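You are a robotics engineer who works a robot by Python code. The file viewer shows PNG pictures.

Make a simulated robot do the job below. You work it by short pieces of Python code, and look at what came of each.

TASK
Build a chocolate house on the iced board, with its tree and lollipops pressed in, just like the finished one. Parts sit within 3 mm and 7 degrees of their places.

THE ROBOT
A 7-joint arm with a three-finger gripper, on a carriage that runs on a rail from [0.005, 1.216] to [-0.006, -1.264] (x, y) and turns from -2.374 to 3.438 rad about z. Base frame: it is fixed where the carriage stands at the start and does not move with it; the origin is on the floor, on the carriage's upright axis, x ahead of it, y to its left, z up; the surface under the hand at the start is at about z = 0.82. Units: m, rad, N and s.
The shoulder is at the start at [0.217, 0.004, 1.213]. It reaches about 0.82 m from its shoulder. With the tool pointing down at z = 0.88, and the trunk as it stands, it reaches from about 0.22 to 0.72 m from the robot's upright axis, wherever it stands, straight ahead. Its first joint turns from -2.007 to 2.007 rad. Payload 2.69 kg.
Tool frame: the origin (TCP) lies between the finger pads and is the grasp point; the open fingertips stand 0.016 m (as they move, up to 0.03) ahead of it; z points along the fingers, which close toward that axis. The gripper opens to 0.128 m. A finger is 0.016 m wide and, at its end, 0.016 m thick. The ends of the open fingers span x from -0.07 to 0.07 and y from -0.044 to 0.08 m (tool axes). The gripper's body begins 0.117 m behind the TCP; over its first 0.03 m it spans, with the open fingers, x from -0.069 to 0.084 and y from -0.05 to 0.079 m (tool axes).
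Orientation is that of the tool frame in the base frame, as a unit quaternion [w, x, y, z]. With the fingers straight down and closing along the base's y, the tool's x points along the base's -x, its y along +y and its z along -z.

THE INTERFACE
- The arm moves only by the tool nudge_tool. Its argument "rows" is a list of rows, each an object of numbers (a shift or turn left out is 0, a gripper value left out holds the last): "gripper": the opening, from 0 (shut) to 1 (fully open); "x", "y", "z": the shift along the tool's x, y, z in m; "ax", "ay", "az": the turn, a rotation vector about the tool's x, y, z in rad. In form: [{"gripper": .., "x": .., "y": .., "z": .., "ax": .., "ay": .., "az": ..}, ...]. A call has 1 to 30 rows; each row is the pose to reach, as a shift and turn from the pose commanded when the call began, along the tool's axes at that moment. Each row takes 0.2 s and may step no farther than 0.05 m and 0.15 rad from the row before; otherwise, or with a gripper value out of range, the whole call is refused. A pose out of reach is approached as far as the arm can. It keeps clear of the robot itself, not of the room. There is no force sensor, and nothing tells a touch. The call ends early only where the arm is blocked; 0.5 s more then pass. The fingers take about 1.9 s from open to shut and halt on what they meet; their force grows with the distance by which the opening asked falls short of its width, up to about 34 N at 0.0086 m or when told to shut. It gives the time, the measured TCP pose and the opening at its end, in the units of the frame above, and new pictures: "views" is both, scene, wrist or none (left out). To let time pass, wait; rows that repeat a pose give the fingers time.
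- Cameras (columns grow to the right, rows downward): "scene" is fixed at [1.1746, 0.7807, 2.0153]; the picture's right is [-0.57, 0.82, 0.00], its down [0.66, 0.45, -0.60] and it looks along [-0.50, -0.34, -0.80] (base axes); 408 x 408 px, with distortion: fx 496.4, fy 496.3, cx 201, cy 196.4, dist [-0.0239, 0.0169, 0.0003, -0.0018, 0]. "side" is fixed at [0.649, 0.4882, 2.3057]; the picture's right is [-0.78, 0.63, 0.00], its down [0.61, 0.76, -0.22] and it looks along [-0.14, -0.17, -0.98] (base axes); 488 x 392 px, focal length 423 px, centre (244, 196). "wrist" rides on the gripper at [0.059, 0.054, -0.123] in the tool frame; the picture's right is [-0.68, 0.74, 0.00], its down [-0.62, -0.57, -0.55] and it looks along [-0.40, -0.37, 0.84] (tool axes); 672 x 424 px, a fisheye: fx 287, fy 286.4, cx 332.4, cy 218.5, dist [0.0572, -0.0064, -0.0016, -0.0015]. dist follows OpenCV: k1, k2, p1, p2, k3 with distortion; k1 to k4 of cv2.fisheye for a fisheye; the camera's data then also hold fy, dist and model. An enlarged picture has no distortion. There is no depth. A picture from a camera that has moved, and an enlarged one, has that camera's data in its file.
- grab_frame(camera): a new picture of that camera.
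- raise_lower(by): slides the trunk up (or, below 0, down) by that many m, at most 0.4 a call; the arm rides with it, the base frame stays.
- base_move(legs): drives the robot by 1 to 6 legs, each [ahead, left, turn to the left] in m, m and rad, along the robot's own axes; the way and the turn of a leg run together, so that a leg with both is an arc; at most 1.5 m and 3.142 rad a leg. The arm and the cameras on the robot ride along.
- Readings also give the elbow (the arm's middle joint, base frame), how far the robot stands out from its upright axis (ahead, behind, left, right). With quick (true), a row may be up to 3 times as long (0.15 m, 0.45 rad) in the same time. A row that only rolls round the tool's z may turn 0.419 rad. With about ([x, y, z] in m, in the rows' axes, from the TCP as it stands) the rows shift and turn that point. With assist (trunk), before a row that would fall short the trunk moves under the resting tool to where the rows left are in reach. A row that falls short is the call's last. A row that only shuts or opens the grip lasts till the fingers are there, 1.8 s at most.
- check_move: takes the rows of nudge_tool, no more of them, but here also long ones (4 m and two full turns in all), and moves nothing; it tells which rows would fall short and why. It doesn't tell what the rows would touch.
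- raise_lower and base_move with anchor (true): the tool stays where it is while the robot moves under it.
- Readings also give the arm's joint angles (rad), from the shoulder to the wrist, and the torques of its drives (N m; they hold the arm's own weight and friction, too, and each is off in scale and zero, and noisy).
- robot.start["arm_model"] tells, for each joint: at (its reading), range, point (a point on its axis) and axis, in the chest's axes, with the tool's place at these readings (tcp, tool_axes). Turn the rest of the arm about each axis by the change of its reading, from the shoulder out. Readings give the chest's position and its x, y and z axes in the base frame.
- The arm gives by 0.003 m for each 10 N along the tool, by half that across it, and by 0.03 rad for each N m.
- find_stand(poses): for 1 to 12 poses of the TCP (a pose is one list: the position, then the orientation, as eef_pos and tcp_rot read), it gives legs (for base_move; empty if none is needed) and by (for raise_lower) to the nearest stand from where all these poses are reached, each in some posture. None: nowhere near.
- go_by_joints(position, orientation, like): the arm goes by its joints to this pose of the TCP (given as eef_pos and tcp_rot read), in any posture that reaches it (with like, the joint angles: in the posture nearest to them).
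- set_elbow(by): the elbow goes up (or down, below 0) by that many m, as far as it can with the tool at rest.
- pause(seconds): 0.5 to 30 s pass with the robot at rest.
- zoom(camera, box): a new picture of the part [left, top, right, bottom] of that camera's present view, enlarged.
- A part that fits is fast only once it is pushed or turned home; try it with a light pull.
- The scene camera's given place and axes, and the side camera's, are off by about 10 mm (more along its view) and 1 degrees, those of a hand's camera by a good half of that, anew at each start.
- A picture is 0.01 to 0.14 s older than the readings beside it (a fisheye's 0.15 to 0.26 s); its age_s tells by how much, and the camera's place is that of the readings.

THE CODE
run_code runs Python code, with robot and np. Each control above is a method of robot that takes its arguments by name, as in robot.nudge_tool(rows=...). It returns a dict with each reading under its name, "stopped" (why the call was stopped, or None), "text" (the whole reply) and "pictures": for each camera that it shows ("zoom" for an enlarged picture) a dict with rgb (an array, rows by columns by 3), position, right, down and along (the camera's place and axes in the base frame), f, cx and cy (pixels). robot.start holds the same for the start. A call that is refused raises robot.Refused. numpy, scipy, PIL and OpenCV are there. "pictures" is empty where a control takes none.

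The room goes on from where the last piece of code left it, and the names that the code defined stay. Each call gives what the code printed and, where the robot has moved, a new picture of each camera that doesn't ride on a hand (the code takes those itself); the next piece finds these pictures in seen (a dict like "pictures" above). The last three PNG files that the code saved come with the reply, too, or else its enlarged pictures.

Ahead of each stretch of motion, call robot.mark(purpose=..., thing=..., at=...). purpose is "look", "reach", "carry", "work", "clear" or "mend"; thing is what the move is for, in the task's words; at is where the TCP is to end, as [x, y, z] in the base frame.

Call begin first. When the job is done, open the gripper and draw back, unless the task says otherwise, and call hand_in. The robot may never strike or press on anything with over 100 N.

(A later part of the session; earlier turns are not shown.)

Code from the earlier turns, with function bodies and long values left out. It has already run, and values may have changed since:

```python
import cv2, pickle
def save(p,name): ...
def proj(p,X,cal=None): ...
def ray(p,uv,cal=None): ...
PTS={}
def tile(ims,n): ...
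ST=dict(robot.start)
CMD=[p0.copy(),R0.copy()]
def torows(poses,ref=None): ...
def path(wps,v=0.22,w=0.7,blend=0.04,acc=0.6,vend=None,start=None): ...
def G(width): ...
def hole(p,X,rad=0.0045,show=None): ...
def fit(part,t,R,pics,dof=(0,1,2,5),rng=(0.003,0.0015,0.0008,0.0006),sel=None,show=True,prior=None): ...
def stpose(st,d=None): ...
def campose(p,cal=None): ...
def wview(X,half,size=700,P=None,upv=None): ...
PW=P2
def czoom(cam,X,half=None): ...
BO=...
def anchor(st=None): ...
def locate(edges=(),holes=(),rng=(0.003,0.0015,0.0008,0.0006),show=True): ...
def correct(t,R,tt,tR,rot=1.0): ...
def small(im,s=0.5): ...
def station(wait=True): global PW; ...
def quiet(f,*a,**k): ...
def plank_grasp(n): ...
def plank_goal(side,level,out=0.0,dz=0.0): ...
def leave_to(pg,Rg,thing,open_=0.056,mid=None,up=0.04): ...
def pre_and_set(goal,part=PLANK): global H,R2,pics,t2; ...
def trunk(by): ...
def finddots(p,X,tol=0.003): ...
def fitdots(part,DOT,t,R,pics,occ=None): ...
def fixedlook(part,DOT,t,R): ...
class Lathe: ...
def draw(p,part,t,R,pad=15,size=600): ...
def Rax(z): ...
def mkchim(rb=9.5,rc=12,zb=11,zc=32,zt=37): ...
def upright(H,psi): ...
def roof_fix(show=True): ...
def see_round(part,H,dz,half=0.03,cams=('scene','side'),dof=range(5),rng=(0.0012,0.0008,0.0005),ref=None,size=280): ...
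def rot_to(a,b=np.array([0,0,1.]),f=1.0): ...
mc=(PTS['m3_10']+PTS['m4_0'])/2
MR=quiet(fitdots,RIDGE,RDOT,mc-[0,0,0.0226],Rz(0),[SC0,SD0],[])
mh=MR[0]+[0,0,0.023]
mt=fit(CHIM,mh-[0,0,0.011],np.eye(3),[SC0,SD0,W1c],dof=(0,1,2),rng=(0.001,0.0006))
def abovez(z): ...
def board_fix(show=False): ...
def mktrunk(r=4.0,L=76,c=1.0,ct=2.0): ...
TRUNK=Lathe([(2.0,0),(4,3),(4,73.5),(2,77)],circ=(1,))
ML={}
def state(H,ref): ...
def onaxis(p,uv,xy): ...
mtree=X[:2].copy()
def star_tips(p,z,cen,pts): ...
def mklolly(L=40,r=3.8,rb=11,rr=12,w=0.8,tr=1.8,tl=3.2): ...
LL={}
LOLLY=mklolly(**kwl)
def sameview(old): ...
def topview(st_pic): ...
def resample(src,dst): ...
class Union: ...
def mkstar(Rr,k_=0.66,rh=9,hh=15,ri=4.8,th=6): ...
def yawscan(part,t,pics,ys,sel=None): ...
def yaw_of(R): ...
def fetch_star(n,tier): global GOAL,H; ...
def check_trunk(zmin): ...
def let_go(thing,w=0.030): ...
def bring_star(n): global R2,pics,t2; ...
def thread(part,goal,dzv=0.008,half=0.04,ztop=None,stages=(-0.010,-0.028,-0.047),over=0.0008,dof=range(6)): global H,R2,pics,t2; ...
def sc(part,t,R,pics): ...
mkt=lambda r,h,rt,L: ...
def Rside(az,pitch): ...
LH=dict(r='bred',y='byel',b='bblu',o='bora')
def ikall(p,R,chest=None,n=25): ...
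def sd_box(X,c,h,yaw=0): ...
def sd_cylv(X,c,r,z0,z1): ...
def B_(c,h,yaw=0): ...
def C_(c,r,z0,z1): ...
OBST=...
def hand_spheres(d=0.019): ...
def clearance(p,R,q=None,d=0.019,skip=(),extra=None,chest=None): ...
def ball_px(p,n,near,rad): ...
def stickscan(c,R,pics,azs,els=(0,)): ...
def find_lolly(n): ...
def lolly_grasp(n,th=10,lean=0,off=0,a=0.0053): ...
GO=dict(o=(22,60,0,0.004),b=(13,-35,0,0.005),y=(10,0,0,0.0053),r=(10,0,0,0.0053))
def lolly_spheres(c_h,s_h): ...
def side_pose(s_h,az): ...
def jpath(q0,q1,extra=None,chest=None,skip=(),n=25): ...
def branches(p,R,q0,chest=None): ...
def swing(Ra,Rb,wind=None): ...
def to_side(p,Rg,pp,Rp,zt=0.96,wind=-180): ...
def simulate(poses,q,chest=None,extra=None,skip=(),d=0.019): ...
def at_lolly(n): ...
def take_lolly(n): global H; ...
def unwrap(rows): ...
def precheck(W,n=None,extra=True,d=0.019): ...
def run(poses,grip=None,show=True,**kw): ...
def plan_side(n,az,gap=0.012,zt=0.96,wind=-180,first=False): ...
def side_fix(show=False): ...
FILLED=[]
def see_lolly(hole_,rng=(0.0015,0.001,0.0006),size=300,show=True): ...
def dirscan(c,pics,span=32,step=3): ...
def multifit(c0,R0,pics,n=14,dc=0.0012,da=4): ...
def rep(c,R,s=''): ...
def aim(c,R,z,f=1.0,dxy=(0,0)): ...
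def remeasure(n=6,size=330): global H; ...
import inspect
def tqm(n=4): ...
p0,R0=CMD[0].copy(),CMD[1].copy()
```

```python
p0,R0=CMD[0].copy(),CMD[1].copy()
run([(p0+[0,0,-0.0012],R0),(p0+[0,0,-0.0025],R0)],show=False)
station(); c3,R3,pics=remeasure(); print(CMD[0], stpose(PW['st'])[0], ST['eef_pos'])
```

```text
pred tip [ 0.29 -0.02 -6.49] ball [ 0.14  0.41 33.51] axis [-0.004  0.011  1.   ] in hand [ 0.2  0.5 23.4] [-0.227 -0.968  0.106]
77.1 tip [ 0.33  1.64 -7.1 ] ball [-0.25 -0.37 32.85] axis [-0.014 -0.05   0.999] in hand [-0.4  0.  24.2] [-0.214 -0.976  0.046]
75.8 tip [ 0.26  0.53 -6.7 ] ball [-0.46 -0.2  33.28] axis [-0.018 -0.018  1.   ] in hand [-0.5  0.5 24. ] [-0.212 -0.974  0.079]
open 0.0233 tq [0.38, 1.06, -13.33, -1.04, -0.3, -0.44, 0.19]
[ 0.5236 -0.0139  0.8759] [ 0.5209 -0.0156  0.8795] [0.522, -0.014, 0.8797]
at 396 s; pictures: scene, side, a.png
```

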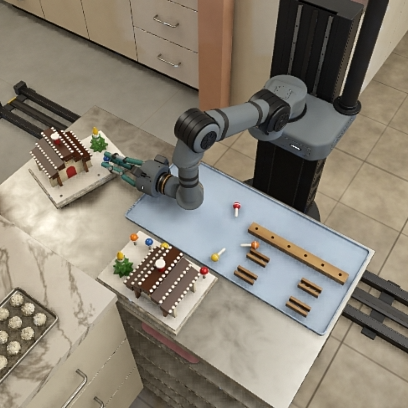

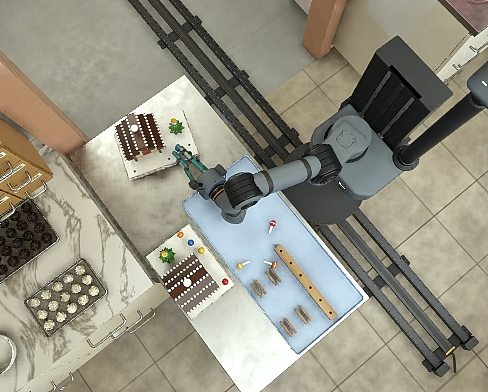

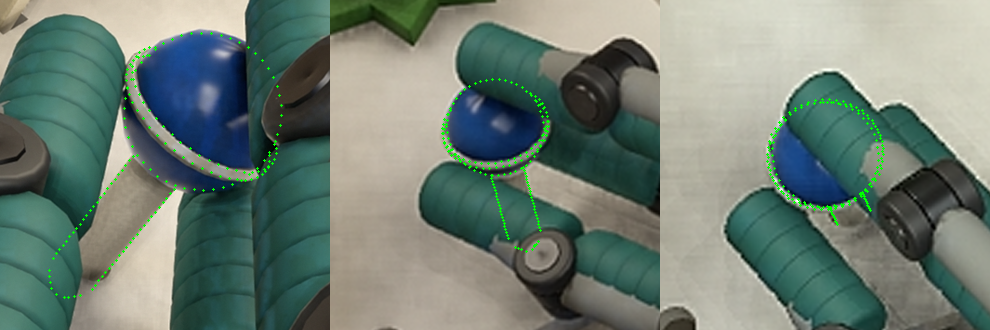

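```python
p0,R0=CMD[0].copy(),CMD[1].copy()
run([(p0+[0,0,-0.001],R0),(p0+[0,0,-0.002],R0)],show=False)
station(); c3,R3,pics=remeasure(); print(CMD[0], stpose(PW['st'])[0], ST['eef_pos'])
```

```text
pred tip [ 0.39 -0.09 -6.51] ball [ 0.18  0.41 33.49] axis [-0.005  0.012  1.   ] in hand [ 0.2  0.5 23.4] [-0.227 -0.968  0.106]
76.2 tip [ 0.28  0.66 -6.66] ball [-0.34 -0.1  33.33] axis [-0.016 -0.019  1.   ] in hand [-0.4  0.5 23.9] [-0.216 -0.973  0.076]
75.3 tip [ 0.42  1.7  -7.06] ball [-0.22 -0.29 32.89] axis [-0.016 -0.05   0.999] in hand [-0.4  0.1 24.2] [-0.214 -0.976  0.045]
open 0.0233 tq [0.42, 1.23, -12.28, -1.07, -0.16, -1.11, 0.13]
[ 0.5236 -0.0139  0.8739] [ 0.521  -0.0156  0.8794] [0.522, -0.014, 0.8796]
at 397 s; pictures: scene, side, a.png
```

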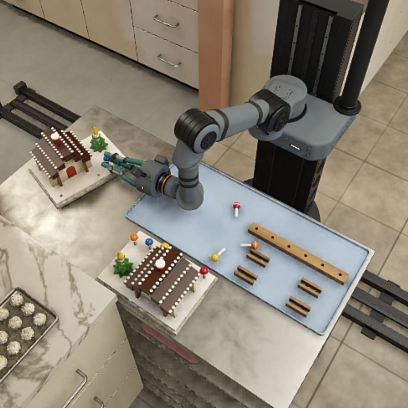

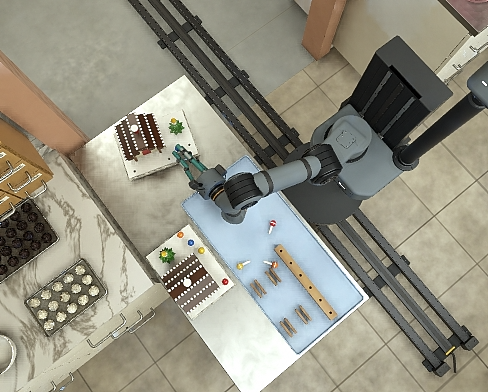

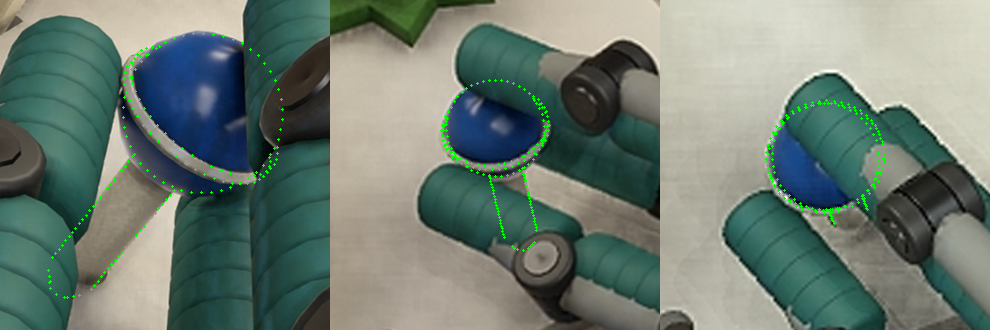

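```python
g=[k for k,v in globals().items() if not k.startswith('_') and not callable(v) and not inspect.ismodule(v)]
print(g)
print(PTS)
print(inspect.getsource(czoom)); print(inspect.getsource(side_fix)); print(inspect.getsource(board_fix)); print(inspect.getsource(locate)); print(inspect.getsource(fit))
```

```text
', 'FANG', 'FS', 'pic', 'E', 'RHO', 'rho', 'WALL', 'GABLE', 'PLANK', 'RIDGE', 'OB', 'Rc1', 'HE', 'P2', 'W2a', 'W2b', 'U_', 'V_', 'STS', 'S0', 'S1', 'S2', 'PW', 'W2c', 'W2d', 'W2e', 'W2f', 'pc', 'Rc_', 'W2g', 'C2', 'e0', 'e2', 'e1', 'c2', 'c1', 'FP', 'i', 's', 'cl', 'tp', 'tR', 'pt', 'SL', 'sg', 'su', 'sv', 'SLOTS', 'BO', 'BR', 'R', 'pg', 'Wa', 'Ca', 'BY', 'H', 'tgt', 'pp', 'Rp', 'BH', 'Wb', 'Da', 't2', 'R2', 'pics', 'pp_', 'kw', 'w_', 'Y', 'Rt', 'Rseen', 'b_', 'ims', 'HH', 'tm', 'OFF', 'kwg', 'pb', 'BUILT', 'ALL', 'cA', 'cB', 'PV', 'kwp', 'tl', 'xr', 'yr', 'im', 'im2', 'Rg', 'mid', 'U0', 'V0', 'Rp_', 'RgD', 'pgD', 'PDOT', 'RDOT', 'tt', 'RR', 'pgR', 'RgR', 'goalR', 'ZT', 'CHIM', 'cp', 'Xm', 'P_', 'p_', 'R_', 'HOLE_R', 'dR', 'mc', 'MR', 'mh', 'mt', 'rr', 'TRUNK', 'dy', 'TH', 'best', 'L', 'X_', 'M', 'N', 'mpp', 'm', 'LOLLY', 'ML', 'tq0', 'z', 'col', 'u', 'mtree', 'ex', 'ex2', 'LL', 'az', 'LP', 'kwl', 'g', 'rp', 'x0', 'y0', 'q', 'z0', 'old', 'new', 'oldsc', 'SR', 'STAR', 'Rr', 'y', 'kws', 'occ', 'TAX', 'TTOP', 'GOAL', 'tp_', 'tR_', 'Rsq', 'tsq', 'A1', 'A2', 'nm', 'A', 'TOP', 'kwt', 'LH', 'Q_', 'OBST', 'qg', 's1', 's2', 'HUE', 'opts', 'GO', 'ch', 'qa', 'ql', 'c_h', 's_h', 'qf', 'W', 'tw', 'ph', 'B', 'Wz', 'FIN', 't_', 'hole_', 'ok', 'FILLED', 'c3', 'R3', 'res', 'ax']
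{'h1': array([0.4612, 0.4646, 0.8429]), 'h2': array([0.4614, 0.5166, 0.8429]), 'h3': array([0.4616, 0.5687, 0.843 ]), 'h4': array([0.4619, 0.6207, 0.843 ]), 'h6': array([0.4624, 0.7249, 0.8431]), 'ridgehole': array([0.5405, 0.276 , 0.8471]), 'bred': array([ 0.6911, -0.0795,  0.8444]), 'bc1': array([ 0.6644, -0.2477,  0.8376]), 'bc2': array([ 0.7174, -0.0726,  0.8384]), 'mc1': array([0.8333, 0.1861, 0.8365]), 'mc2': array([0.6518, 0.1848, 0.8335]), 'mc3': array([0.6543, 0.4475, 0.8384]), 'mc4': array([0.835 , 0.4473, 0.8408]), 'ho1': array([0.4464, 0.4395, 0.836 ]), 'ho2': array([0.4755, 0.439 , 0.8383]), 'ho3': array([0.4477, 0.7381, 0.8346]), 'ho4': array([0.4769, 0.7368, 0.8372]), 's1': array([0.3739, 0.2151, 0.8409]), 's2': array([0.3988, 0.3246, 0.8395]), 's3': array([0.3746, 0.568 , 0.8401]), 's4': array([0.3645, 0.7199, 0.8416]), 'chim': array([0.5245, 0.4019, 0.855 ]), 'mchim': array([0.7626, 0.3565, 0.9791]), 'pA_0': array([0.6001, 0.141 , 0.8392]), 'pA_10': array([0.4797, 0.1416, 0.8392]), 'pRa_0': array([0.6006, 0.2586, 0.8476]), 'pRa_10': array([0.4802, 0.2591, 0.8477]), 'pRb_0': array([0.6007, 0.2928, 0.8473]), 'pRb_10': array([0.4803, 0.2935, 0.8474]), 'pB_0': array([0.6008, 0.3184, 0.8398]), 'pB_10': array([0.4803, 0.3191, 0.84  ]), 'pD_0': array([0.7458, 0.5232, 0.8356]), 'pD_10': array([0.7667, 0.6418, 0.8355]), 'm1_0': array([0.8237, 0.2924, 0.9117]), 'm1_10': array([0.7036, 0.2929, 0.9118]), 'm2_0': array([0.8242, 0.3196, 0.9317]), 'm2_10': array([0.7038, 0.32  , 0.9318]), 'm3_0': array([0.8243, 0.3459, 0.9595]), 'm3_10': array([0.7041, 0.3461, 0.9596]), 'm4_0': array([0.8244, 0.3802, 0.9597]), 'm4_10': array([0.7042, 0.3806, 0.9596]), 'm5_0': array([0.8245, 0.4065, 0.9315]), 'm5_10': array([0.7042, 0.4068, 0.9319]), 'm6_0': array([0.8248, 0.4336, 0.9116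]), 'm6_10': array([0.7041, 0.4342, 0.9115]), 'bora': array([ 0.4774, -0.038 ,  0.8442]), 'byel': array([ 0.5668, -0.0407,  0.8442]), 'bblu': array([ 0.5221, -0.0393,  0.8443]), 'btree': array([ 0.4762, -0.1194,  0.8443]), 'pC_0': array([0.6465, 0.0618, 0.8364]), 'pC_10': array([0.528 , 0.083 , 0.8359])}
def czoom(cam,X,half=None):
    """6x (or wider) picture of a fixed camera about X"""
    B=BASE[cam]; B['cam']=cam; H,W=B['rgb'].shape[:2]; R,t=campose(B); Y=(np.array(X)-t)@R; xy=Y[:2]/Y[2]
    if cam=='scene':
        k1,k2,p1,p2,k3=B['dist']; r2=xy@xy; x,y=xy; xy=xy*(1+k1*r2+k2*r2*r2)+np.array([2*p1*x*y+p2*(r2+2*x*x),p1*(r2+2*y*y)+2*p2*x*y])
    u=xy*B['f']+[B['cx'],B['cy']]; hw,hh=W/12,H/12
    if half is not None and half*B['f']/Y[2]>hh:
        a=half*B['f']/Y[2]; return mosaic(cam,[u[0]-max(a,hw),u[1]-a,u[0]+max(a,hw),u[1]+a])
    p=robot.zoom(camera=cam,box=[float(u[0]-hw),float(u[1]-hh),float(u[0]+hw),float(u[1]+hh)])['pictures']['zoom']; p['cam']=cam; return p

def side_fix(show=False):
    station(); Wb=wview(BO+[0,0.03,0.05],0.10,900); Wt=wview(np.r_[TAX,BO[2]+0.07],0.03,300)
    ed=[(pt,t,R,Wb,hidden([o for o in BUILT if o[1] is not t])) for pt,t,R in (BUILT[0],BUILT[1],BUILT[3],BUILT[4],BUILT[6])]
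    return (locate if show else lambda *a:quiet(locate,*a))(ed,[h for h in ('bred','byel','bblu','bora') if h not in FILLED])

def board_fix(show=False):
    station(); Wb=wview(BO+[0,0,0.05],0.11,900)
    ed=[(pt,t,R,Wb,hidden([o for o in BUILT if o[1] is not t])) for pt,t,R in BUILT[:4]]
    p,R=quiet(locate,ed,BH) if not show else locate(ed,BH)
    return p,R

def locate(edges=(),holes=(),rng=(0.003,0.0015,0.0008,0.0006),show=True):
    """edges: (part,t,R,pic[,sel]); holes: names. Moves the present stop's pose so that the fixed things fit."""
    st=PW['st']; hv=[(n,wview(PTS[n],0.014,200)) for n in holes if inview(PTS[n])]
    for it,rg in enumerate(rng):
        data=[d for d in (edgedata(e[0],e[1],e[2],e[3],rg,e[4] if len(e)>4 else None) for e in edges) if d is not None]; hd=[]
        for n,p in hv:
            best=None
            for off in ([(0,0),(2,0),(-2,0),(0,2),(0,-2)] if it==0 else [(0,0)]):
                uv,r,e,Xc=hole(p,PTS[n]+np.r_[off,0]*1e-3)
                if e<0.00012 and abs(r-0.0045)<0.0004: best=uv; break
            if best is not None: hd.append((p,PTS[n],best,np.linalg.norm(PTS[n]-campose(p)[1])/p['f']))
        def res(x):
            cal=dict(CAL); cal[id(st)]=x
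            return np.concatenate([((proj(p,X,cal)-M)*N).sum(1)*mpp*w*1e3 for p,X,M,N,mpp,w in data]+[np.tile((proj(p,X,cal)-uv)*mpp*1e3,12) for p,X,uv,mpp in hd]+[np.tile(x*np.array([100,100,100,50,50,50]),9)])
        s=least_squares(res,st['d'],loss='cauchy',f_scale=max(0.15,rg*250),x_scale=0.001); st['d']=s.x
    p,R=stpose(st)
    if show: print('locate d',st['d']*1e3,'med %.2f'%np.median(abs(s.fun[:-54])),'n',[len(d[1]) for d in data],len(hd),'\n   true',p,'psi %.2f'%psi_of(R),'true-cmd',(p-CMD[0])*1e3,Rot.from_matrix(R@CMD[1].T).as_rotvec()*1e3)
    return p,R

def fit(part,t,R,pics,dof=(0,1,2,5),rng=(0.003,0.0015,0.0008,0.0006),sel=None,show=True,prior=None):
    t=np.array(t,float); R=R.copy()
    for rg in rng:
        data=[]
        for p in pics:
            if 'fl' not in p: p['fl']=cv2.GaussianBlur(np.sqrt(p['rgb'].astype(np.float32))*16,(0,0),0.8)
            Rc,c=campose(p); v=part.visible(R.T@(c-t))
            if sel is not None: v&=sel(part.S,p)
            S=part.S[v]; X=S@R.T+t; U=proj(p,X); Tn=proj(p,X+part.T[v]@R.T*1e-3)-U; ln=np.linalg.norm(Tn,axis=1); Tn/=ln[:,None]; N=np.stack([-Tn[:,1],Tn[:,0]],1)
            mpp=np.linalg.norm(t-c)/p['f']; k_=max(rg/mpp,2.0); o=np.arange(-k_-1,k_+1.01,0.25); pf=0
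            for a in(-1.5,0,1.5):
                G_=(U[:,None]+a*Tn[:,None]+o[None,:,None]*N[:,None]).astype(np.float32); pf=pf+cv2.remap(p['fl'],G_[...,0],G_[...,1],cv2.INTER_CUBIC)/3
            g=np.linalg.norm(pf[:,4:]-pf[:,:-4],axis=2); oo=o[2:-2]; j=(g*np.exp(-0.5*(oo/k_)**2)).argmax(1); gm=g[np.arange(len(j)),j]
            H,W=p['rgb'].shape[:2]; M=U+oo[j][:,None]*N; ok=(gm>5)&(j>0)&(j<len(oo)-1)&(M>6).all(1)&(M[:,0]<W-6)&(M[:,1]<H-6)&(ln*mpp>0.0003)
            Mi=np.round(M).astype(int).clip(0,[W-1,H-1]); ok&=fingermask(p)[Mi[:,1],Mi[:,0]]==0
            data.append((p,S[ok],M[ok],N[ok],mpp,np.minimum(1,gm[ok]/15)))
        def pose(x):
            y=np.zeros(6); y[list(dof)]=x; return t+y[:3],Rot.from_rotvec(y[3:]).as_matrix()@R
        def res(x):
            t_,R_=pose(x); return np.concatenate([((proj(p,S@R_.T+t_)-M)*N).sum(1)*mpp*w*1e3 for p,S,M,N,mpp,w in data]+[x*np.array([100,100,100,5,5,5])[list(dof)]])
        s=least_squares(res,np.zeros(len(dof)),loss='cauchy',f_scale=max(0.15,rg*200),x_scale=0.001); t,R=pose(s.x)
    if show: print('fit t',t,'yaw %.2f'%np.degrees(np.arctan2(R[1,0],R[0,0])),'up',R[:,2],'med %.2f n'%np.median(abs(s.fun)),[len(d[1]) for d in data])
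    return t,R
at 397 s; pictures: none, as the robot has not moved
```

```python
print(ML, mc, MR, mh, mt, mtree)
ims=[]
for n,v in (ML.items() if isinstance(ML,dict) else enumerate(ML)):
    c,R=v if isinstance(v,tuple) else (v,np.eye(3))
    pp_=[czoom('scene',c-[0,0,0.012]),czoom('side',c-[0,0,0.012])]
    c2,R2=fit(LOLLY,c,np.eye(3),pp_,dof=(0,1,2),rng=(0.0015,0.0008,0.0006),sel=lambda S,p:S[:,2]>-0.03)
    ims+=[draw(p,LOLLY,c2,R2,size=250,pad=30) for p in pp_]
save(tile(ims,4),'a.png')
```

```text
{'Mo': (array([0.6971, 0.2117, 0.8375]), array([[1., 0., 0.],
       [0., 1., 0.],
       [0., 0., 1.]])), 'Mb': (array([0.6851, 0.2547, 0.8378]), array([[1., 0., 0.],
       [0., 1., 0.],
       [0., 0., 1.]])), 'Mr': (array([0.6743, 0.4286, 0.8393]), array([[1., 0., 0.],
       [0., 1., 0.],
       [0., 0., 1.]]))} [0.7643 0.3631 0.9597] (array([0.7641, 0.3632, 0.937 ]), array([[ 1.    ,  0.0043,  0.0051],
       [-0.0044,  1.    ,  0.0055],
       [-0.0051, -0.0055,  1.    ]])) [0.7641 0.3632 0.96  ] (array([0.7643, 0.3633, 0.9492]), array([[1., 0., 0.],
       [0., 1., 0.],
       [0., 0., 1.]])) [0.7758 0.2348]
fit t [0.6974 0.2106 0.8366] yaw 0.00 up [0. 0. 1.] med 0.36 n [7, 60]
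fit t [0.6856 0.2529 0.8398] yaw 0.00 up [0. 0. 1.] med 0.34 n [60, 78]
fit t [0.6754 0.4267 0.8387] yaw 0.00 up [0. 0. 1.] med 0.26 n [31, 150]
at 397 s; pictures: a.png
```

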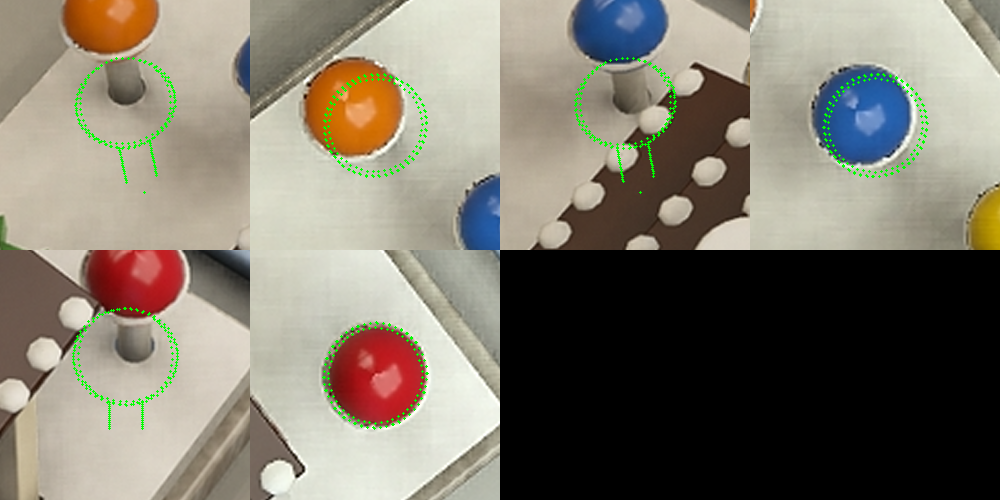

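```python
ims=[]
for n,(h_,R) in ML.items():
    c=h_+[0,0,0.033]
    pp_=[czoom('scene',c-[0,0,0.015]),czoom('side',c-[0,0,0.012])]
    c2,R2=quiet(fit,LOLLY,c,np.eye(3),pp_,dof=(0,1,2),rng=(0.0015,0.0008,0.0006),sel=lambda S,p:S[:,2]>-0.03)
    uv,r,e,Xc=hole(pp_[0],h_)
    # height from the scene camera alone: hole centre ray meets the ball's vertical
    t,d=ray(pp_[0],uv); s=((c2[:2]-t[:2])@d[:2])/(d[:2]@d[:2]); X=t+s*d
    print(n,np.round((c2-h_)*1e3,2),'hole r %.2f e %.2f'%(r*1e3,e*1e3),np.round((Xc-h_)*1e3,2),'ball over hole %.2f'%((c2[2]-X[2])*1e3), np.round((X-c2)[:2]*1e3,2))
    ims+=[draw(p,LOLLY,c2,R2,size=300,pad=30) for p in pp_[:1]]
save(tile(ims,3),'a.png')
```

```text
Mo [ 0.13  0.02 38.62] hole r 5.09 e 0.63 [-0.32 -0.79  0.  ] ball over hole 37.20 [ 0.14 -0.12]
Mb [ 0.44  0.54 39.54] hole r 4.61 e 0.62 [-0.37 -1.45  0.  ] ball over hole 36.29 [ 0.57 -0.54]
Mr [ 0.21  0.09 38.62] hole r 4.15 e 0.35 [1.22 0.59 0.  ] ball over hole 40.73 [ 0.09 -0.13]
at 397 s; pictures: a.png
```

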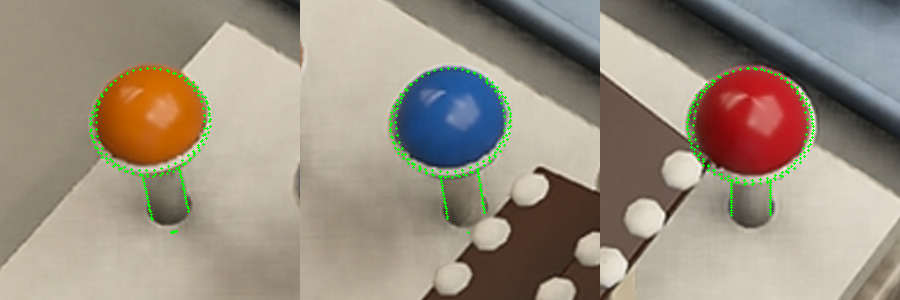

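```python
def rimheight(c,p,R=np.eye(3),hs=np.arange(0.027,0.040,0.0001)):
    """ball height over the hole's front rim, by the edge strength along the rim's front arc"""
    if 'fl' not in p: p['fl']=cv2.GaussianBlur(np.sqrt(p['rgb'].astype(np.float32))*16,(0,0),0.8)
    g=p['fl'].mean(2); d=campose(p)[1]-c; a0=np.arctan2(d[1],d[0]); a=a0+np.radians(np.linspace(-55,55,23)); out=[]
    for h in hs:
        X=c-R[:,2]*h/R[2,2]; v=[]
        for r in (0.0041,0.0049):
            U=proj(p,X+np.c_[r*np.cos(a),r*np.sin(a),0*a]).astype(np.float32); v.append(cv2.remap(g,U[None,:,0],U[None,:,1],cv2.INTER_CUBIC).mean())
        out.append(v[1]-v[0])
    return hs[int(np.argmax(out))]*1e3,max(out)
MB={}
for n,(h_,R) in ML.items():
    c=h_+[0,0,0.039]; o=[]
    for k in range(3):
        pp_=[czoom('scene',c-[0.0003*k,0,0.015]),czoom('side',c-[0,0,0.012])]
        c2,R2=quiet(fit,LOLLY,c,np.eye(3),pp_,dof=(0,1,2),rng=(0.0015,0.0008,0.0006),sel=lambda S,p:S[:,2]>-0.03)
        o.append(np.round(rimheight(c2,pp_[0]),1))
    MB[n]=c2; print(n,c2,o)
save(small(pp_[0]['rgb']),'a.png') if False else save(tile([draw(pp_[0],LOLLY,c2,R2,size=200,pad=30)],1),'a.png')
```

```text
Mo [0.6974 0.2122 0.878 ] [array([33.6, 40.5]), array([33.6, 43.2]), array([33.7, 43.3])]
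Mb [0.6852 0.2548 0.878 ] [array([34. , 32.3]), array([34.4, 31.8]), array([34.4, 33.1])]
Mr [0.6743 0.4288 0.8798] [array([34.8, 46.7]), array([34.7, 45.7]), array([35. , 46.5])]
at 397 s; pictures: a.png
```

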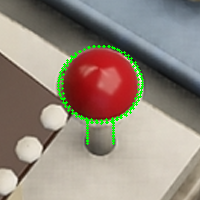

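```python
p0,R0=CMD[0].copy(),CMD[1].copy()
run([(p0+[0,0,0.0022],R0),(p0+[0,0,0.0046],R0)],show=False)
station(); c3,R3,pics=remeasure(); print(CMD[0], stpose(PW['st'])[0], ST['eef_pos'])
```

```text
pred tip [ 0.39 -0.06 -6.6 ] ball [ 0.24  0.23 33.4 ] axis [-0.004  0.007  1.   ] in hand [ 0.2  0.5 23.4] [-0.227 -0.968  0.106]
77.7 tip [ 0.51  2.15 -7.58] ball [-0.22 -0.8  32.3 ] axis [-0.018 -0.074  0.997] in hand [-0.5 -0.4 24.5] [-0.21  -0.977  0.026]
75.3 tip [ 0.5   1.28 -7.29] ball [-0.42 -0.62 32.66] axis [-0.023 -0.047  0.999] in hand [-0.7  0.  24.3] [-0.207 -0.977  0.053]
open 0.0233 tq [0.41, 1.28, -17.89, -2.21, -0.63, 1.9, 0.01]
[ 0.5236 -0.0139  0.8785] [ 0.5211 -0.0157  0.8794] [0.5221, -0.0141, 0.8798]
at 399 s; pictures: scene, side, a.png
```

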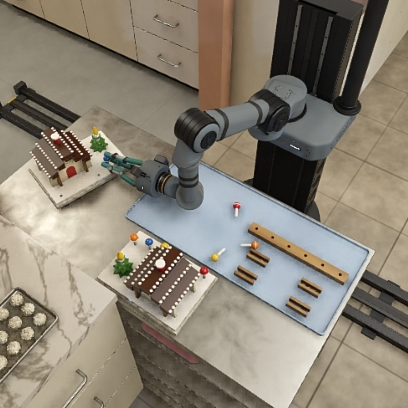

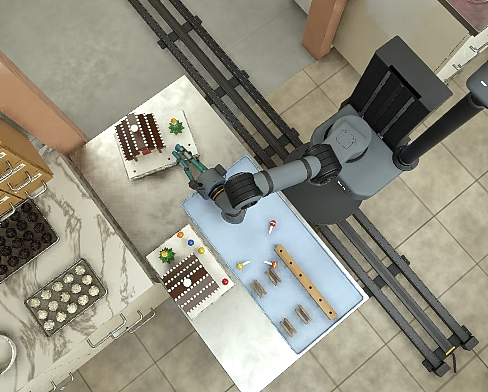

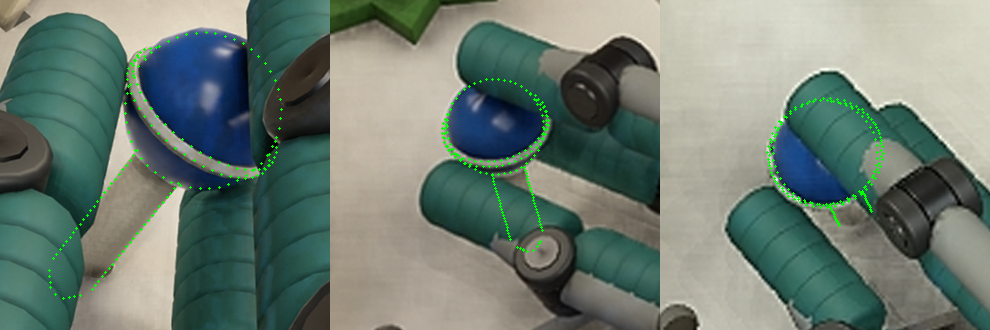

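```python
p0,R0=CMD[0].copy(),CMD[1].copy()
run([(p0+[0,0,0.001],R0)],show=False)
station(); c3,R3,pics=remeasure(); print(CMD[0], stpose(PW['st'])[0], ST['eef_pos'])
```

```text
pred tip [ 0.87 -0.48 -5.44] ball [ 0.76 -0.4  34.56] axis [-0.003  0.002  1.   ] in hand [ 0.2  0.5 23.4] [-0.227 -0.968  0.106]
87.2 tip [ 0.91  1.86 -6.54] ball [ 0.29 -1.52 33.31] axis [-0.015 -0.085  0.996] in hand [-0.6 -0.5 24.7] [-0.211 -0.977  0.021]
82.0 tip [ 0.87  1.15 -6.21] ball [ 0.17 -1.32 33.71] axis [-0.018 -0.062  0.998] in hand [-0.6 -0.1 24.4] [-0.21  -0.977  0.044]
open 0.0233 tq [0.45, 1.1, -16.61, -1.9, -0.2, 1.94, 0.12]
[ 0.5236 -0.0139  0.8795] [ 0.5215 -0.0164  0.8807] [0.5225, -0.0139, 0.8804]
at 400 s; pictures: scene, side, a.png
```

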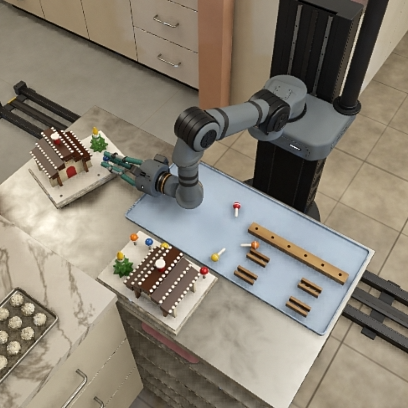

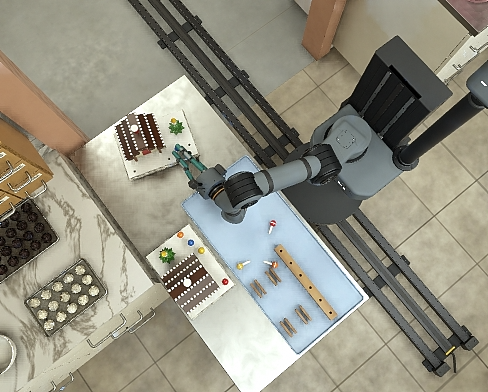

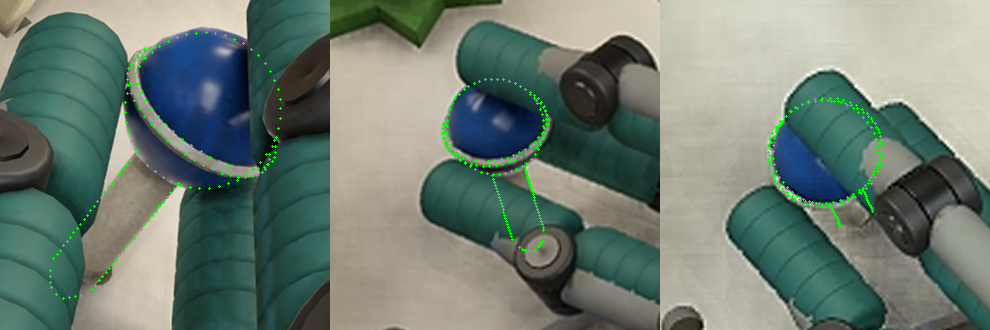

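```python
print(vars(TRUNK).get('P'))
old_pics=pics
p0,R0=CMD[0].copy(),CMD[1].copy()
run([(p0+[0,0,0.0015],R0)],show=False)
station(); c3,R3,pics=remeasure(); print(CMD[0], stpose(PW['st'])[0], ST['eef_pos'])
from PIL import Image
Wz=wview(c3-[0,0,0.018],0.032,800)
save(Wz['rgb'],'b.png')
```

```text
[[0.002  0.    ]
 [0.004  0.003 ]
 [0.004  0.0735]
 [0.002  0.077 ]]
pred tip [ 0.82 -0.25 -3.89] ball [ 0.7  -0.21 36.11] axis [-0.003  0.001  1.   ] in hand [ 0.2  0.5 23.4] [-0.227 -0.968  0.106]
77.9 tip [ 0.57  0.32 -4.27] ball [ 0.04 -0.96 35.7 ] axis [-0.013 -0.032  0.999] in hand [-0.6  0.3 24.2] [-0.216 -0.974  0.074]
77.4 tip [ 0.53  0.63 -4.09] ball [ 0.34 -0.74 35.89] axis [-0.005 -0.034  0.999] in hand [-0.2  0.4 24. ] [-0.224 -0.972  0.072]
open 0.0233 tq [0.26, 1.05, -17.11, -1.97, -0.14, 2.08, 0.04]
[ 0.5236 -0.0139  0.881 ] [ 0.5215 -0.0162  0.8823] [0.5214, -0.0141, 0.883]
at 402 s; pictures: scene, side, a.png, b.png
```

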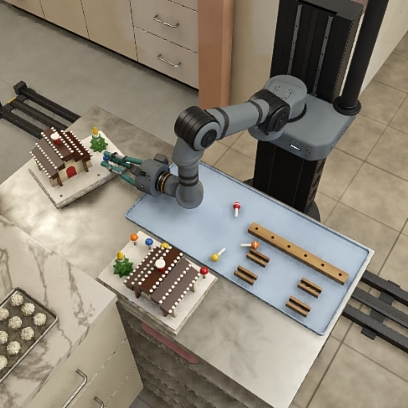

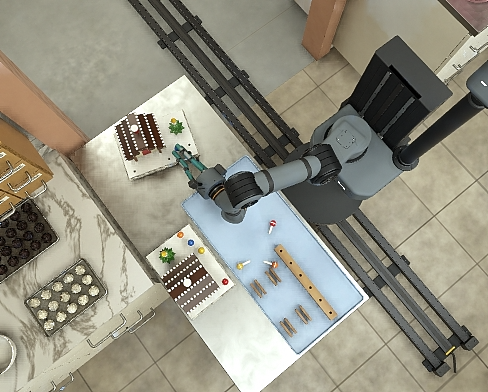

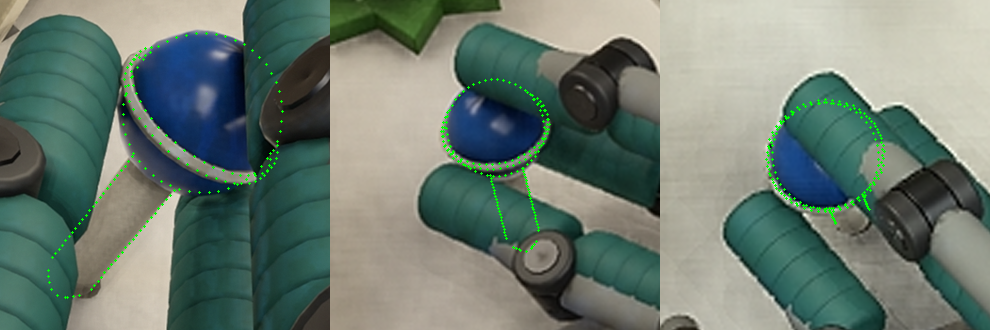

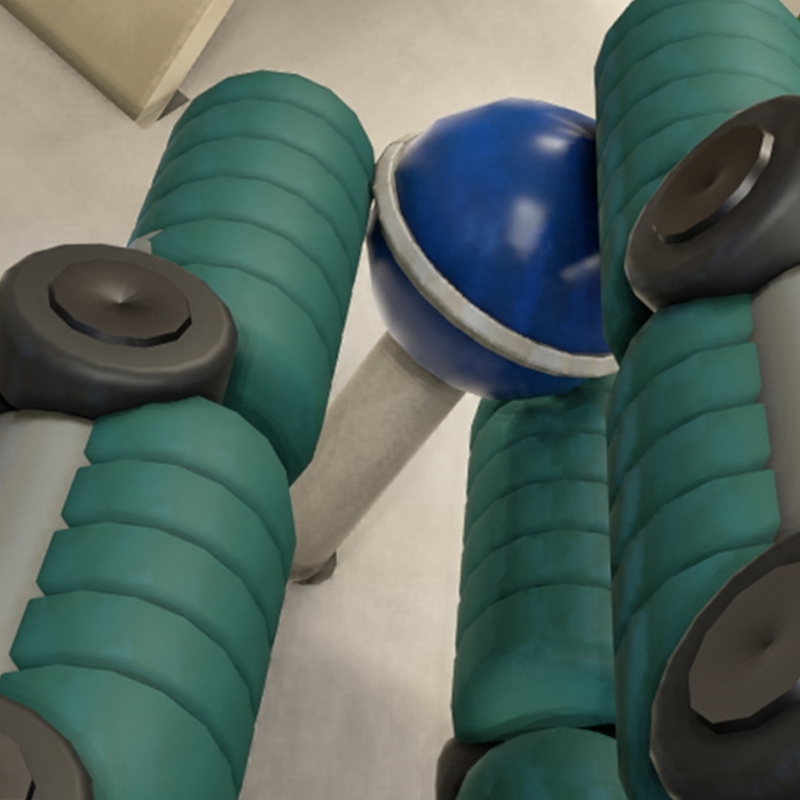

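```python
p0,R0=CMD[0].copy(),CMD[1].copy()
pe=np.array([0.5231,-0.0133,0.8755])
robot.mark(purpose='work',thing='blue lollipop',at=[float(x) for x in pe])
xy=pe[:2]
run([(np.r_[p0[:2],0.8845],R0),(np.r_[xy,0.8880],R0),(np.r_[xy,0.8880],R0),(np.r_[xy,0.8840],R0),(np.r_[xy,0.8805],R0),(np.r_[xy,0.8778],R0),(pe,R0)],show=False)
station(); c3,R3,pics=remeasure(); print(CMD[0], stpose(PW['st'])[0], ST['eef_pos'])
```

```text
pred tip [ 0.42  0.06 -6.52] ball [ 0.16  0.44 33.48] axis [-0.006  0.009  1.   ] in hand [ 0.2  0.5 23.4] [-0.227 -0.968  0.106]
77.1 tip [ 0.57  2.06 -7.58] ball [-0.41 -0.66 32.31] axis [-0.025 -0.068  0.997] in hand [-0.7 -0.4 24.6] [-0.206 -0.978  0.03 ]
76.7 tip [ 0.43  2.18 -7.57] ball [-0.26 -0.69 32.32] axis [-0.017 -0.072  0.997] in hand [-0.5 -0.4 24.6] [-0.213 -0.977  0.026]
open 0.0233 tq [-0.05, 0.89, -13.76, -0.75, 0.1, 0.15, 0.05]
[ 0.5231 -0.0133  0.8755] [ 0.5209 -0.0155  0.8794] [0.522, -0.0129, 0.8803]
at 405 s; pictures: scene, side, a.png
```

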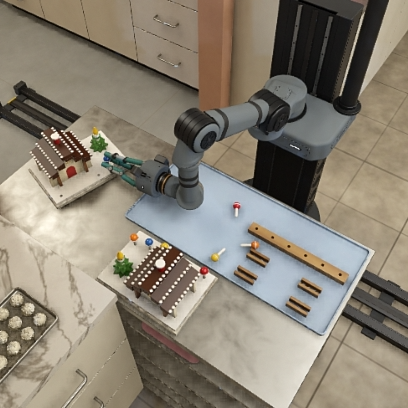

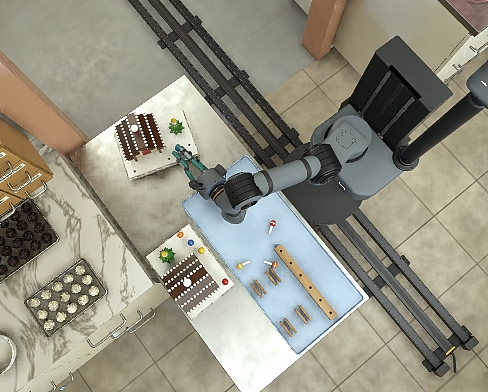

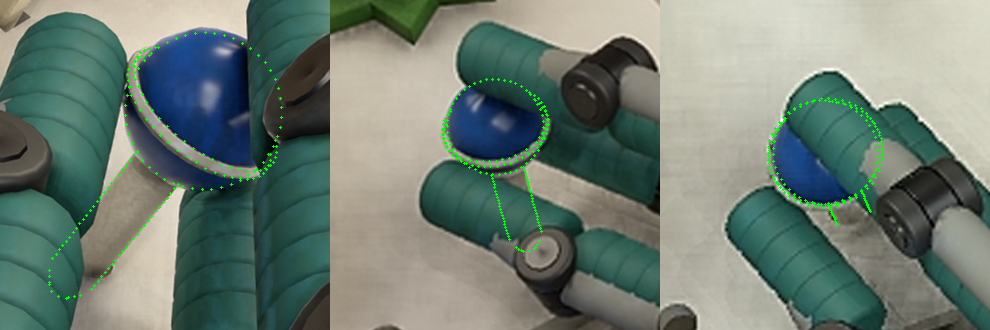

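```python
p0,R0=CMD[0].copy(),CMD[1].copy()
robot.mark(purpose='clear',thing='blue lollipop',at=[float(x) for x in p0+[0,0,0.0025]-0.03*R0[:,2]])
run([(p0,R0,G(0.032)),(p0+[0,0,0.0025],R0,G(0.032))],show=False)
side_fix(); print('open',ST['opening'],ST['joint torques'],stpose(PW['st'])[0])
def stand_check(n,size=330,wrist=True):
    h_=np.r_[PTS[LH[n]][:2],BO[2]]; c=h_+[0,0,0.0333]
    pics=([wview(c-[0,0,0.012],0.04,600)] if wrist else [])+[czoom('scene',c-[0,0,0.015]),czoom('side',c-[0,0,0.015])]
    res=multifit(c,np.eye(3),pics,6,0.0006,2)
    for s,(a,B) in res[:3]: print(n,round(s,1),'ball',np.round((a-h_)*1e3,2),'axis',np.round(B[:,2],3))
    save(tile([draw(p,LOLLY,*res[0][1],size=size,pad=35) for p in pics],3),'a.png'); return res[0][1],pics
(c3,R3),pics=stand_check('b')
```

```text
open 0.032 [0.51, 1.15, -16.86, -1.57, -0.12, 2.06, 0.05] [ 0.5204 -0.0148  0.8791]
b 128.3 ball [-0.54 -0.56 32.64] axis [-0.029 -0.048  0.998]
b 127.7 ball [-0.58 -0.6  32.53] axis [-0.031 -0.052  0.998]
b 127.6 ball [-0.57 -0.52 32.7 ] axis [-0.03  -0.045  0.999]
at 406 s; pictures: scene, side, a.png
```

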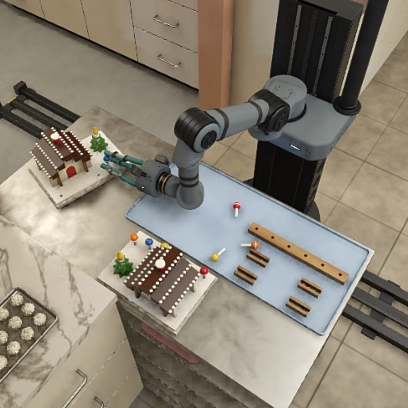

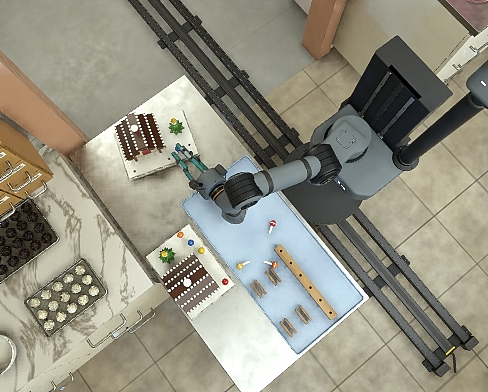

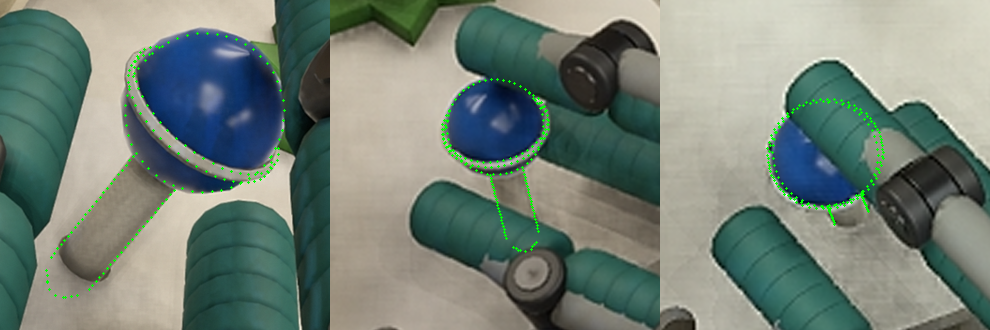

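```python
print(FILLED, OBST.keys(), ST['joint angles'])
for n in 'yor': pp_=find_lolly(n)
save(tile([draw(p,LOLLY,*LL['r'],size=200,pad=30) for p in pp_],2),'a.png')
```

```text
[] dict_keys(['table', 'tray', 'rimN', 'rimS', 'rimE', 'rimW', 'rack', 'st1', 'st2', 'st3', 'st4', 'mboard', 'mhouse', 'mchim', 'mtree', 'ml', 'counter', 'board', 'walls', 'gables', 'roof1', 'roof2', 'chim', 'tree1', 'tree2', 'Lr', 'Ly', 'Lo', 'Lb', 'mhouse2']) [-0.138, 0.367, 1.059, 2.108, -2.424, 1.78, -1.869]
y [0.6036 0.4169 0.8361] az 169.9 el 0.5
o [0.5075 0.4871 0.8364] az -54.9 el 0.7
r [0.4211 0.3727 0.8366] az 30.0 el -0.7
at 406 s; pictures: a.png
```

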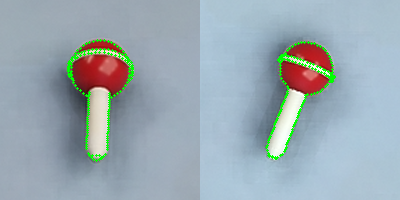

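```python
FILLED.append('bblu'); OBST.pop('Lb',None)
def add_stand(n):
    h_=np.r_[PTS[LH[n]][:2],BO[2]]; f1=C_(h_,0.004,0.84,0.868); cb=h_+[0,0,0.0335]
    OBST['P'+n]=lambda X:np.minimum(f1(X),np.linalg.norm(X-cb,axis=-1)-0.012)
add_stand('b')
def back_path(n,wind,zt=0.96,back=0.035,hover=0.03,start=None):
    p,R=start or CMD; pg,Rg=lolly_grasp(n,*GO[n]); ph=pg-hover*Rg[:,2]
    f,tw=swing(Rg,R,-wind); a=p-back*R[:,2]; b=np.r_[a[:2]-R[:2,2]*0.01,zt-0.03]; a2=np.r_[(ph-0.01*Rg[:,2])[:2],zt-0.02]
    W=[(a,R),(b,R)]
    for s in np.linspace(1,0,11)[1:]:
        W.append((a2+(b-a2)*s+[0,0,0.03*np.sin(np.pi*s)],f(np.clip((s-0.25)/0.75,0,1),0.04+0.96*s)))
    return W+[(ph,Rg)],-tw
anchor()
W,tw=back_path('y',277); print(tw)
P_=path(W,blend=0.015); r,qh=simulate(P_,np.array(ST['joint angles']),None,None,skip=(),d=0.032/2+0.003); print(r,qh)
for i,P in enumerate(P_[:10]): print(np.round(P[0],4),clearance(P[0],P[1],d=0.019))
```

```text
261.1306729585442
{'err': np.float64(0.0), 'clear': (1.1, 'Pb'), 'lo': array([-0.71,  0.36,  0.45,  0.89, -2.41,  1.33, -1.91]), 'hi': array([-0.15,  0.74,  1.05,  2.22, -0.54,  1.99,  1.15]), 'step': 0.16, 'n': 39} [-0.7119  0.7395  0.8835  0.9288 -0.5437  1.8151  1.1455]
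[ 0.5197 -0.0032  0.8803] (1.1, 'Pb')
[0.5183 0.0221 0.8943] (22.3, 'Pb')
[0.5184 0.0317 0.9293] (42.0, 'Pb')
[0.5211 0.0427 0.9334] (52.4, 'Pb')
[0.5239 0.0538 0.9364] (63.5, 'Pb')
[0.5267 0.0648 0.9393] (75.5, 'Pb')
[0.5294 0.0759 0.9421] (78.8, 'rimS')
[0.5322 0.087  0.9448] (79.1, 'rimS')
[0.535  0.0981 0.9475] (81.9, 'rimS')
[0.5378 0.1091 0.9501] (82.9, 'rimS')
at 406 s; pictures: none, as the robot has not moved
```

```python
pg,Rg=lolly_grasp('y',*GO['y'])
for d in (0.021,0.022,0.0235): print(d,clearance(pg,Rg,d=d,skip=('Ly',)),clearance(pg,Rg,d=d,skip=('Ly','tray')))
c,R=LL['y']; Hn=(Rg.T@(c-pg),Rg.T@R); print(Hn[0],-Hn[1][:,2])
def sim_carry(n,az,wind,q0,pg,Rg,Hn,chest_=None,gap=0.006):
    Rp=side_pose(-Hn[1][:,2],az); h_=np.r_[PTS[LH[n]][:2],BO[2]]; pp=h_+[0,0,0.04+gap]-Rp@Hn[0]
    W,tw=to_side(pg,Rg,pp,Rp,0.96,wind); P_=path(W,blend=0.02,start=(pg,Rg))
    r,q=simulate(P_[2:],q0,chest_,lolly_spheres(Hn[0],-Hn[1][:,2]),skip=('L'+n,'P'+n)); pe=pp-[0,0,gap+0.009]
    print(n,az,round(tw),r,np.round(q,2),'final',clearance(pe,Rp,d=0.0235),clearance(pe,Rp,d=0.0235,skip=('board',)))
for az in (265,275,285,295): sim_carry('y',az,-277,qh,pg,Rg,Hn)
Pp=path(back_path('y',277)[0],blend=0.015); k_=2
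print(robot.check_move(rows=unwrap(torows(Pp[1::2]+[Pp[-1]])))['text'])
```

```text
0.021 (1.4, 'tray') (1.5, 'rimE')
0.022 (0.6, 'rimE') (0.6, 'rimE')
0.0235 (-0.9, 'rimE') (-0.9, 'rimE')
[0.     0.     0.0247] [ 0.     -0.9863  0.1652]
y 265 -267 {'err': np.float64(0.0), 'clear': (6.0, 'board'), 'lo': array([-0.59,  0.18,  0.6 ,  0.89, -2.09,  1.52, -2.49]), 'hi': array([-0.02,  0.59,  1.04,  1.79, -0.62,  1.98,  0.89]), 'step': 0.15, 'n': 37} [-0.02  0.18  1.04  1.75 -2.09  1.66 -2.43] final (7.0, 'board') (8.6, 'Pb')
y 275 -277 {'err': np.float64(0.0), 'clear': (6.0, 'board'), 'lo': array([-0.59,  0.27,  0.49,  0.9 , -2.33,  1.3 , -2.26]), 'hi': array([-0.06,  0.59,  0.97,  2.06, -0.62,  1.98,  0.88]), 'step': 0.15, 'n': 38} [-0.06  0.27  0.97  2.01 -2.33  1.63 -2.21] final (5.9, 'board') (7.5, 'Pb')
y 285 -287 {'err': np.float64(0.0), 'clear': (3.0, 'Pb'), 'lo': array([-0.59,  0.38,  0.38,  0.9 , -2.65,  1.08, -2.1 ]), 'hi': array([-0.09,  0.59,  0.94,  2.29, -0.61,  1.98,  0.89]), 'step': 0.15, 'n': 40} [-0.09  0.39  0.94  2.23 -2.65  1.7  -2.07] final (2.1, 'Pb') (2.1, 'Pb')
y 295 -298 {'err': np.float64(0.0), 'clear': (-3.7, 'Pb'), 'lo': array([-0.59,  0.02,  0.28,  0.9 , -2.86,  0.85, -2.01]), 'hi': array([ 0.21,  0.59,  0.93,  2.52, -0.61,  1.98,  0.89]), 'step': 0.31, 'n': 41} [ 0.21  0.02  0.93  2.45 -2.86  1.89 -1.99] final (-4.4, 'Pb') (-4.4, 'Pb')
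every row is in reach
at 406 s; pictures: scene, side
```

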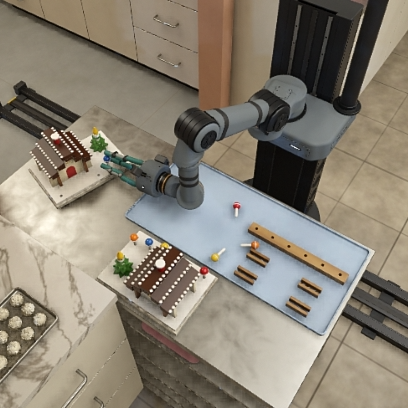

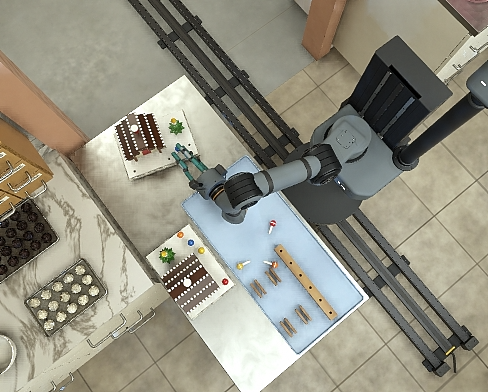

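```python
W,tw=back_path('y',277)
robot.mark(purpose='clear',thing='blue lollipop',at=[float(x) for x in W[1][0]])
P_=path(W,blend=0.012)
# slow first centimetres while the fingers still surround the ball
p0,R0=CMD[0].copy(),CMD[1].copy()
pre=[(p0-0.005*R0[:,2],R0)]
rows=pre+[(a,b) for a,b in P_]
print([np.round((a-p0)*1e3,1) for a,b in rows[:4]])
run(rows[:4],show=False)
pg,Rg=lolly_grasp('y',*GO['y'])
robot.mark(purpose='reach',thing='yellow lollipop',at=[float(x) for x in pg])
run(rows[4:],grip=G(0.027),show=False)
print(ST['joint angles'],ST['opening'],ST['stopped'])
pics=at_lolly('y')
```

```text
[array([-0.3,  5. ,  0.5]), array([-0.7, 11.6,  1.2]), array([-2.1, 37.1, 15. ]), array([-2.1, 46.4, 50.7])]
[-0.744, 0.759, 0.92, 0.852, -0.572, 1.878, 1.119] 0.0265 None
locate d [-0.7875  1.193  -0.0067 -0.8595  4.5483  0.5874] med 0.06 n [124] 4 
   true [0.6135 0.4165 0.8894] psi -10.11 true-cmd [ 0.5798  1.3008 -0.6361] [-0.876   7.3326 -0.4367]
at 416 s; pictures: scene, side, a.png
```

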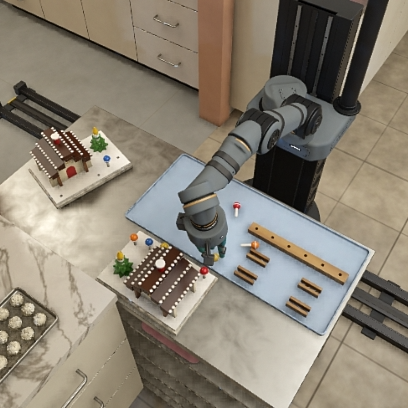

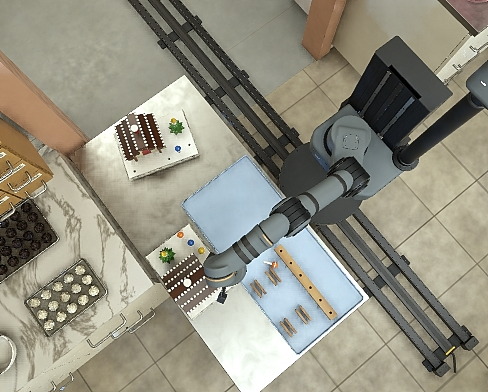

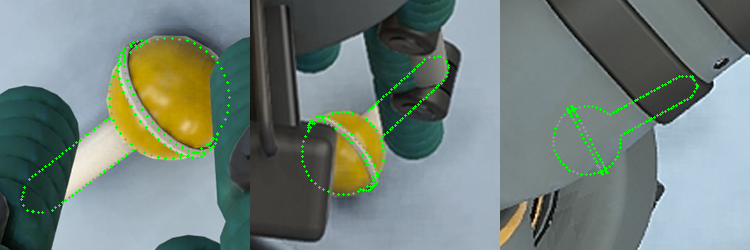

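```python
h_=np.r_[PTS['bblu'][:2],BO[2]]; c=h_+[0,0,0.0335]
pp_=[czoom('scene',c-[0,0,0.015]),czoom('side',c-[0,0,0.012])]
c2,R2=quiet(fit,LOLLY,c,np.eye(3),pp_,dof=(0,1,2),rng=(0.0015,0.0008,0.0006),sel=lambda S,p:S[:,2]>-0.03); print('blue',(c2-h_)*1e3,rimheight(c2,pp_[0]))
save(tile([draw(p,LOLLY,c2,R2,size=250,pad=30) for p in pp_],2),'b.png')
take_lolly('y'); print(ST['opening'])
```

```text
blue [-0.0485 -0.0611 33.6428] (np.float64(33.599999999999966), np.float32(35.709854))
left to go (tool axes) [0.7854 0.1347 5.1794]
t=419.6 p [0.6115 0.4154 0.8644] psi -9.93 z [-0.1354  0.0217 -0.9905] open 0.0232 stop None 
   q [-0.864, 0.902, 0.937, 0.92, -0.506, 1.707, 1.169] tq [-0.79, -0.87, -8.19, -0.45, 0.48, 1.75, -0.01]
fit t [0.6007 0.4146 0.8291] yaw 95.24 up [ 0.9892 -0.1389 -0.0473] med 0.23 n [69, 61]
ball in hand [-2.5538 -4.4217 36.6752] stick [-0.031  -0.9956  0.0883]
0.0232
at 421 s; pictures: scene, side, b.png, a.png
```

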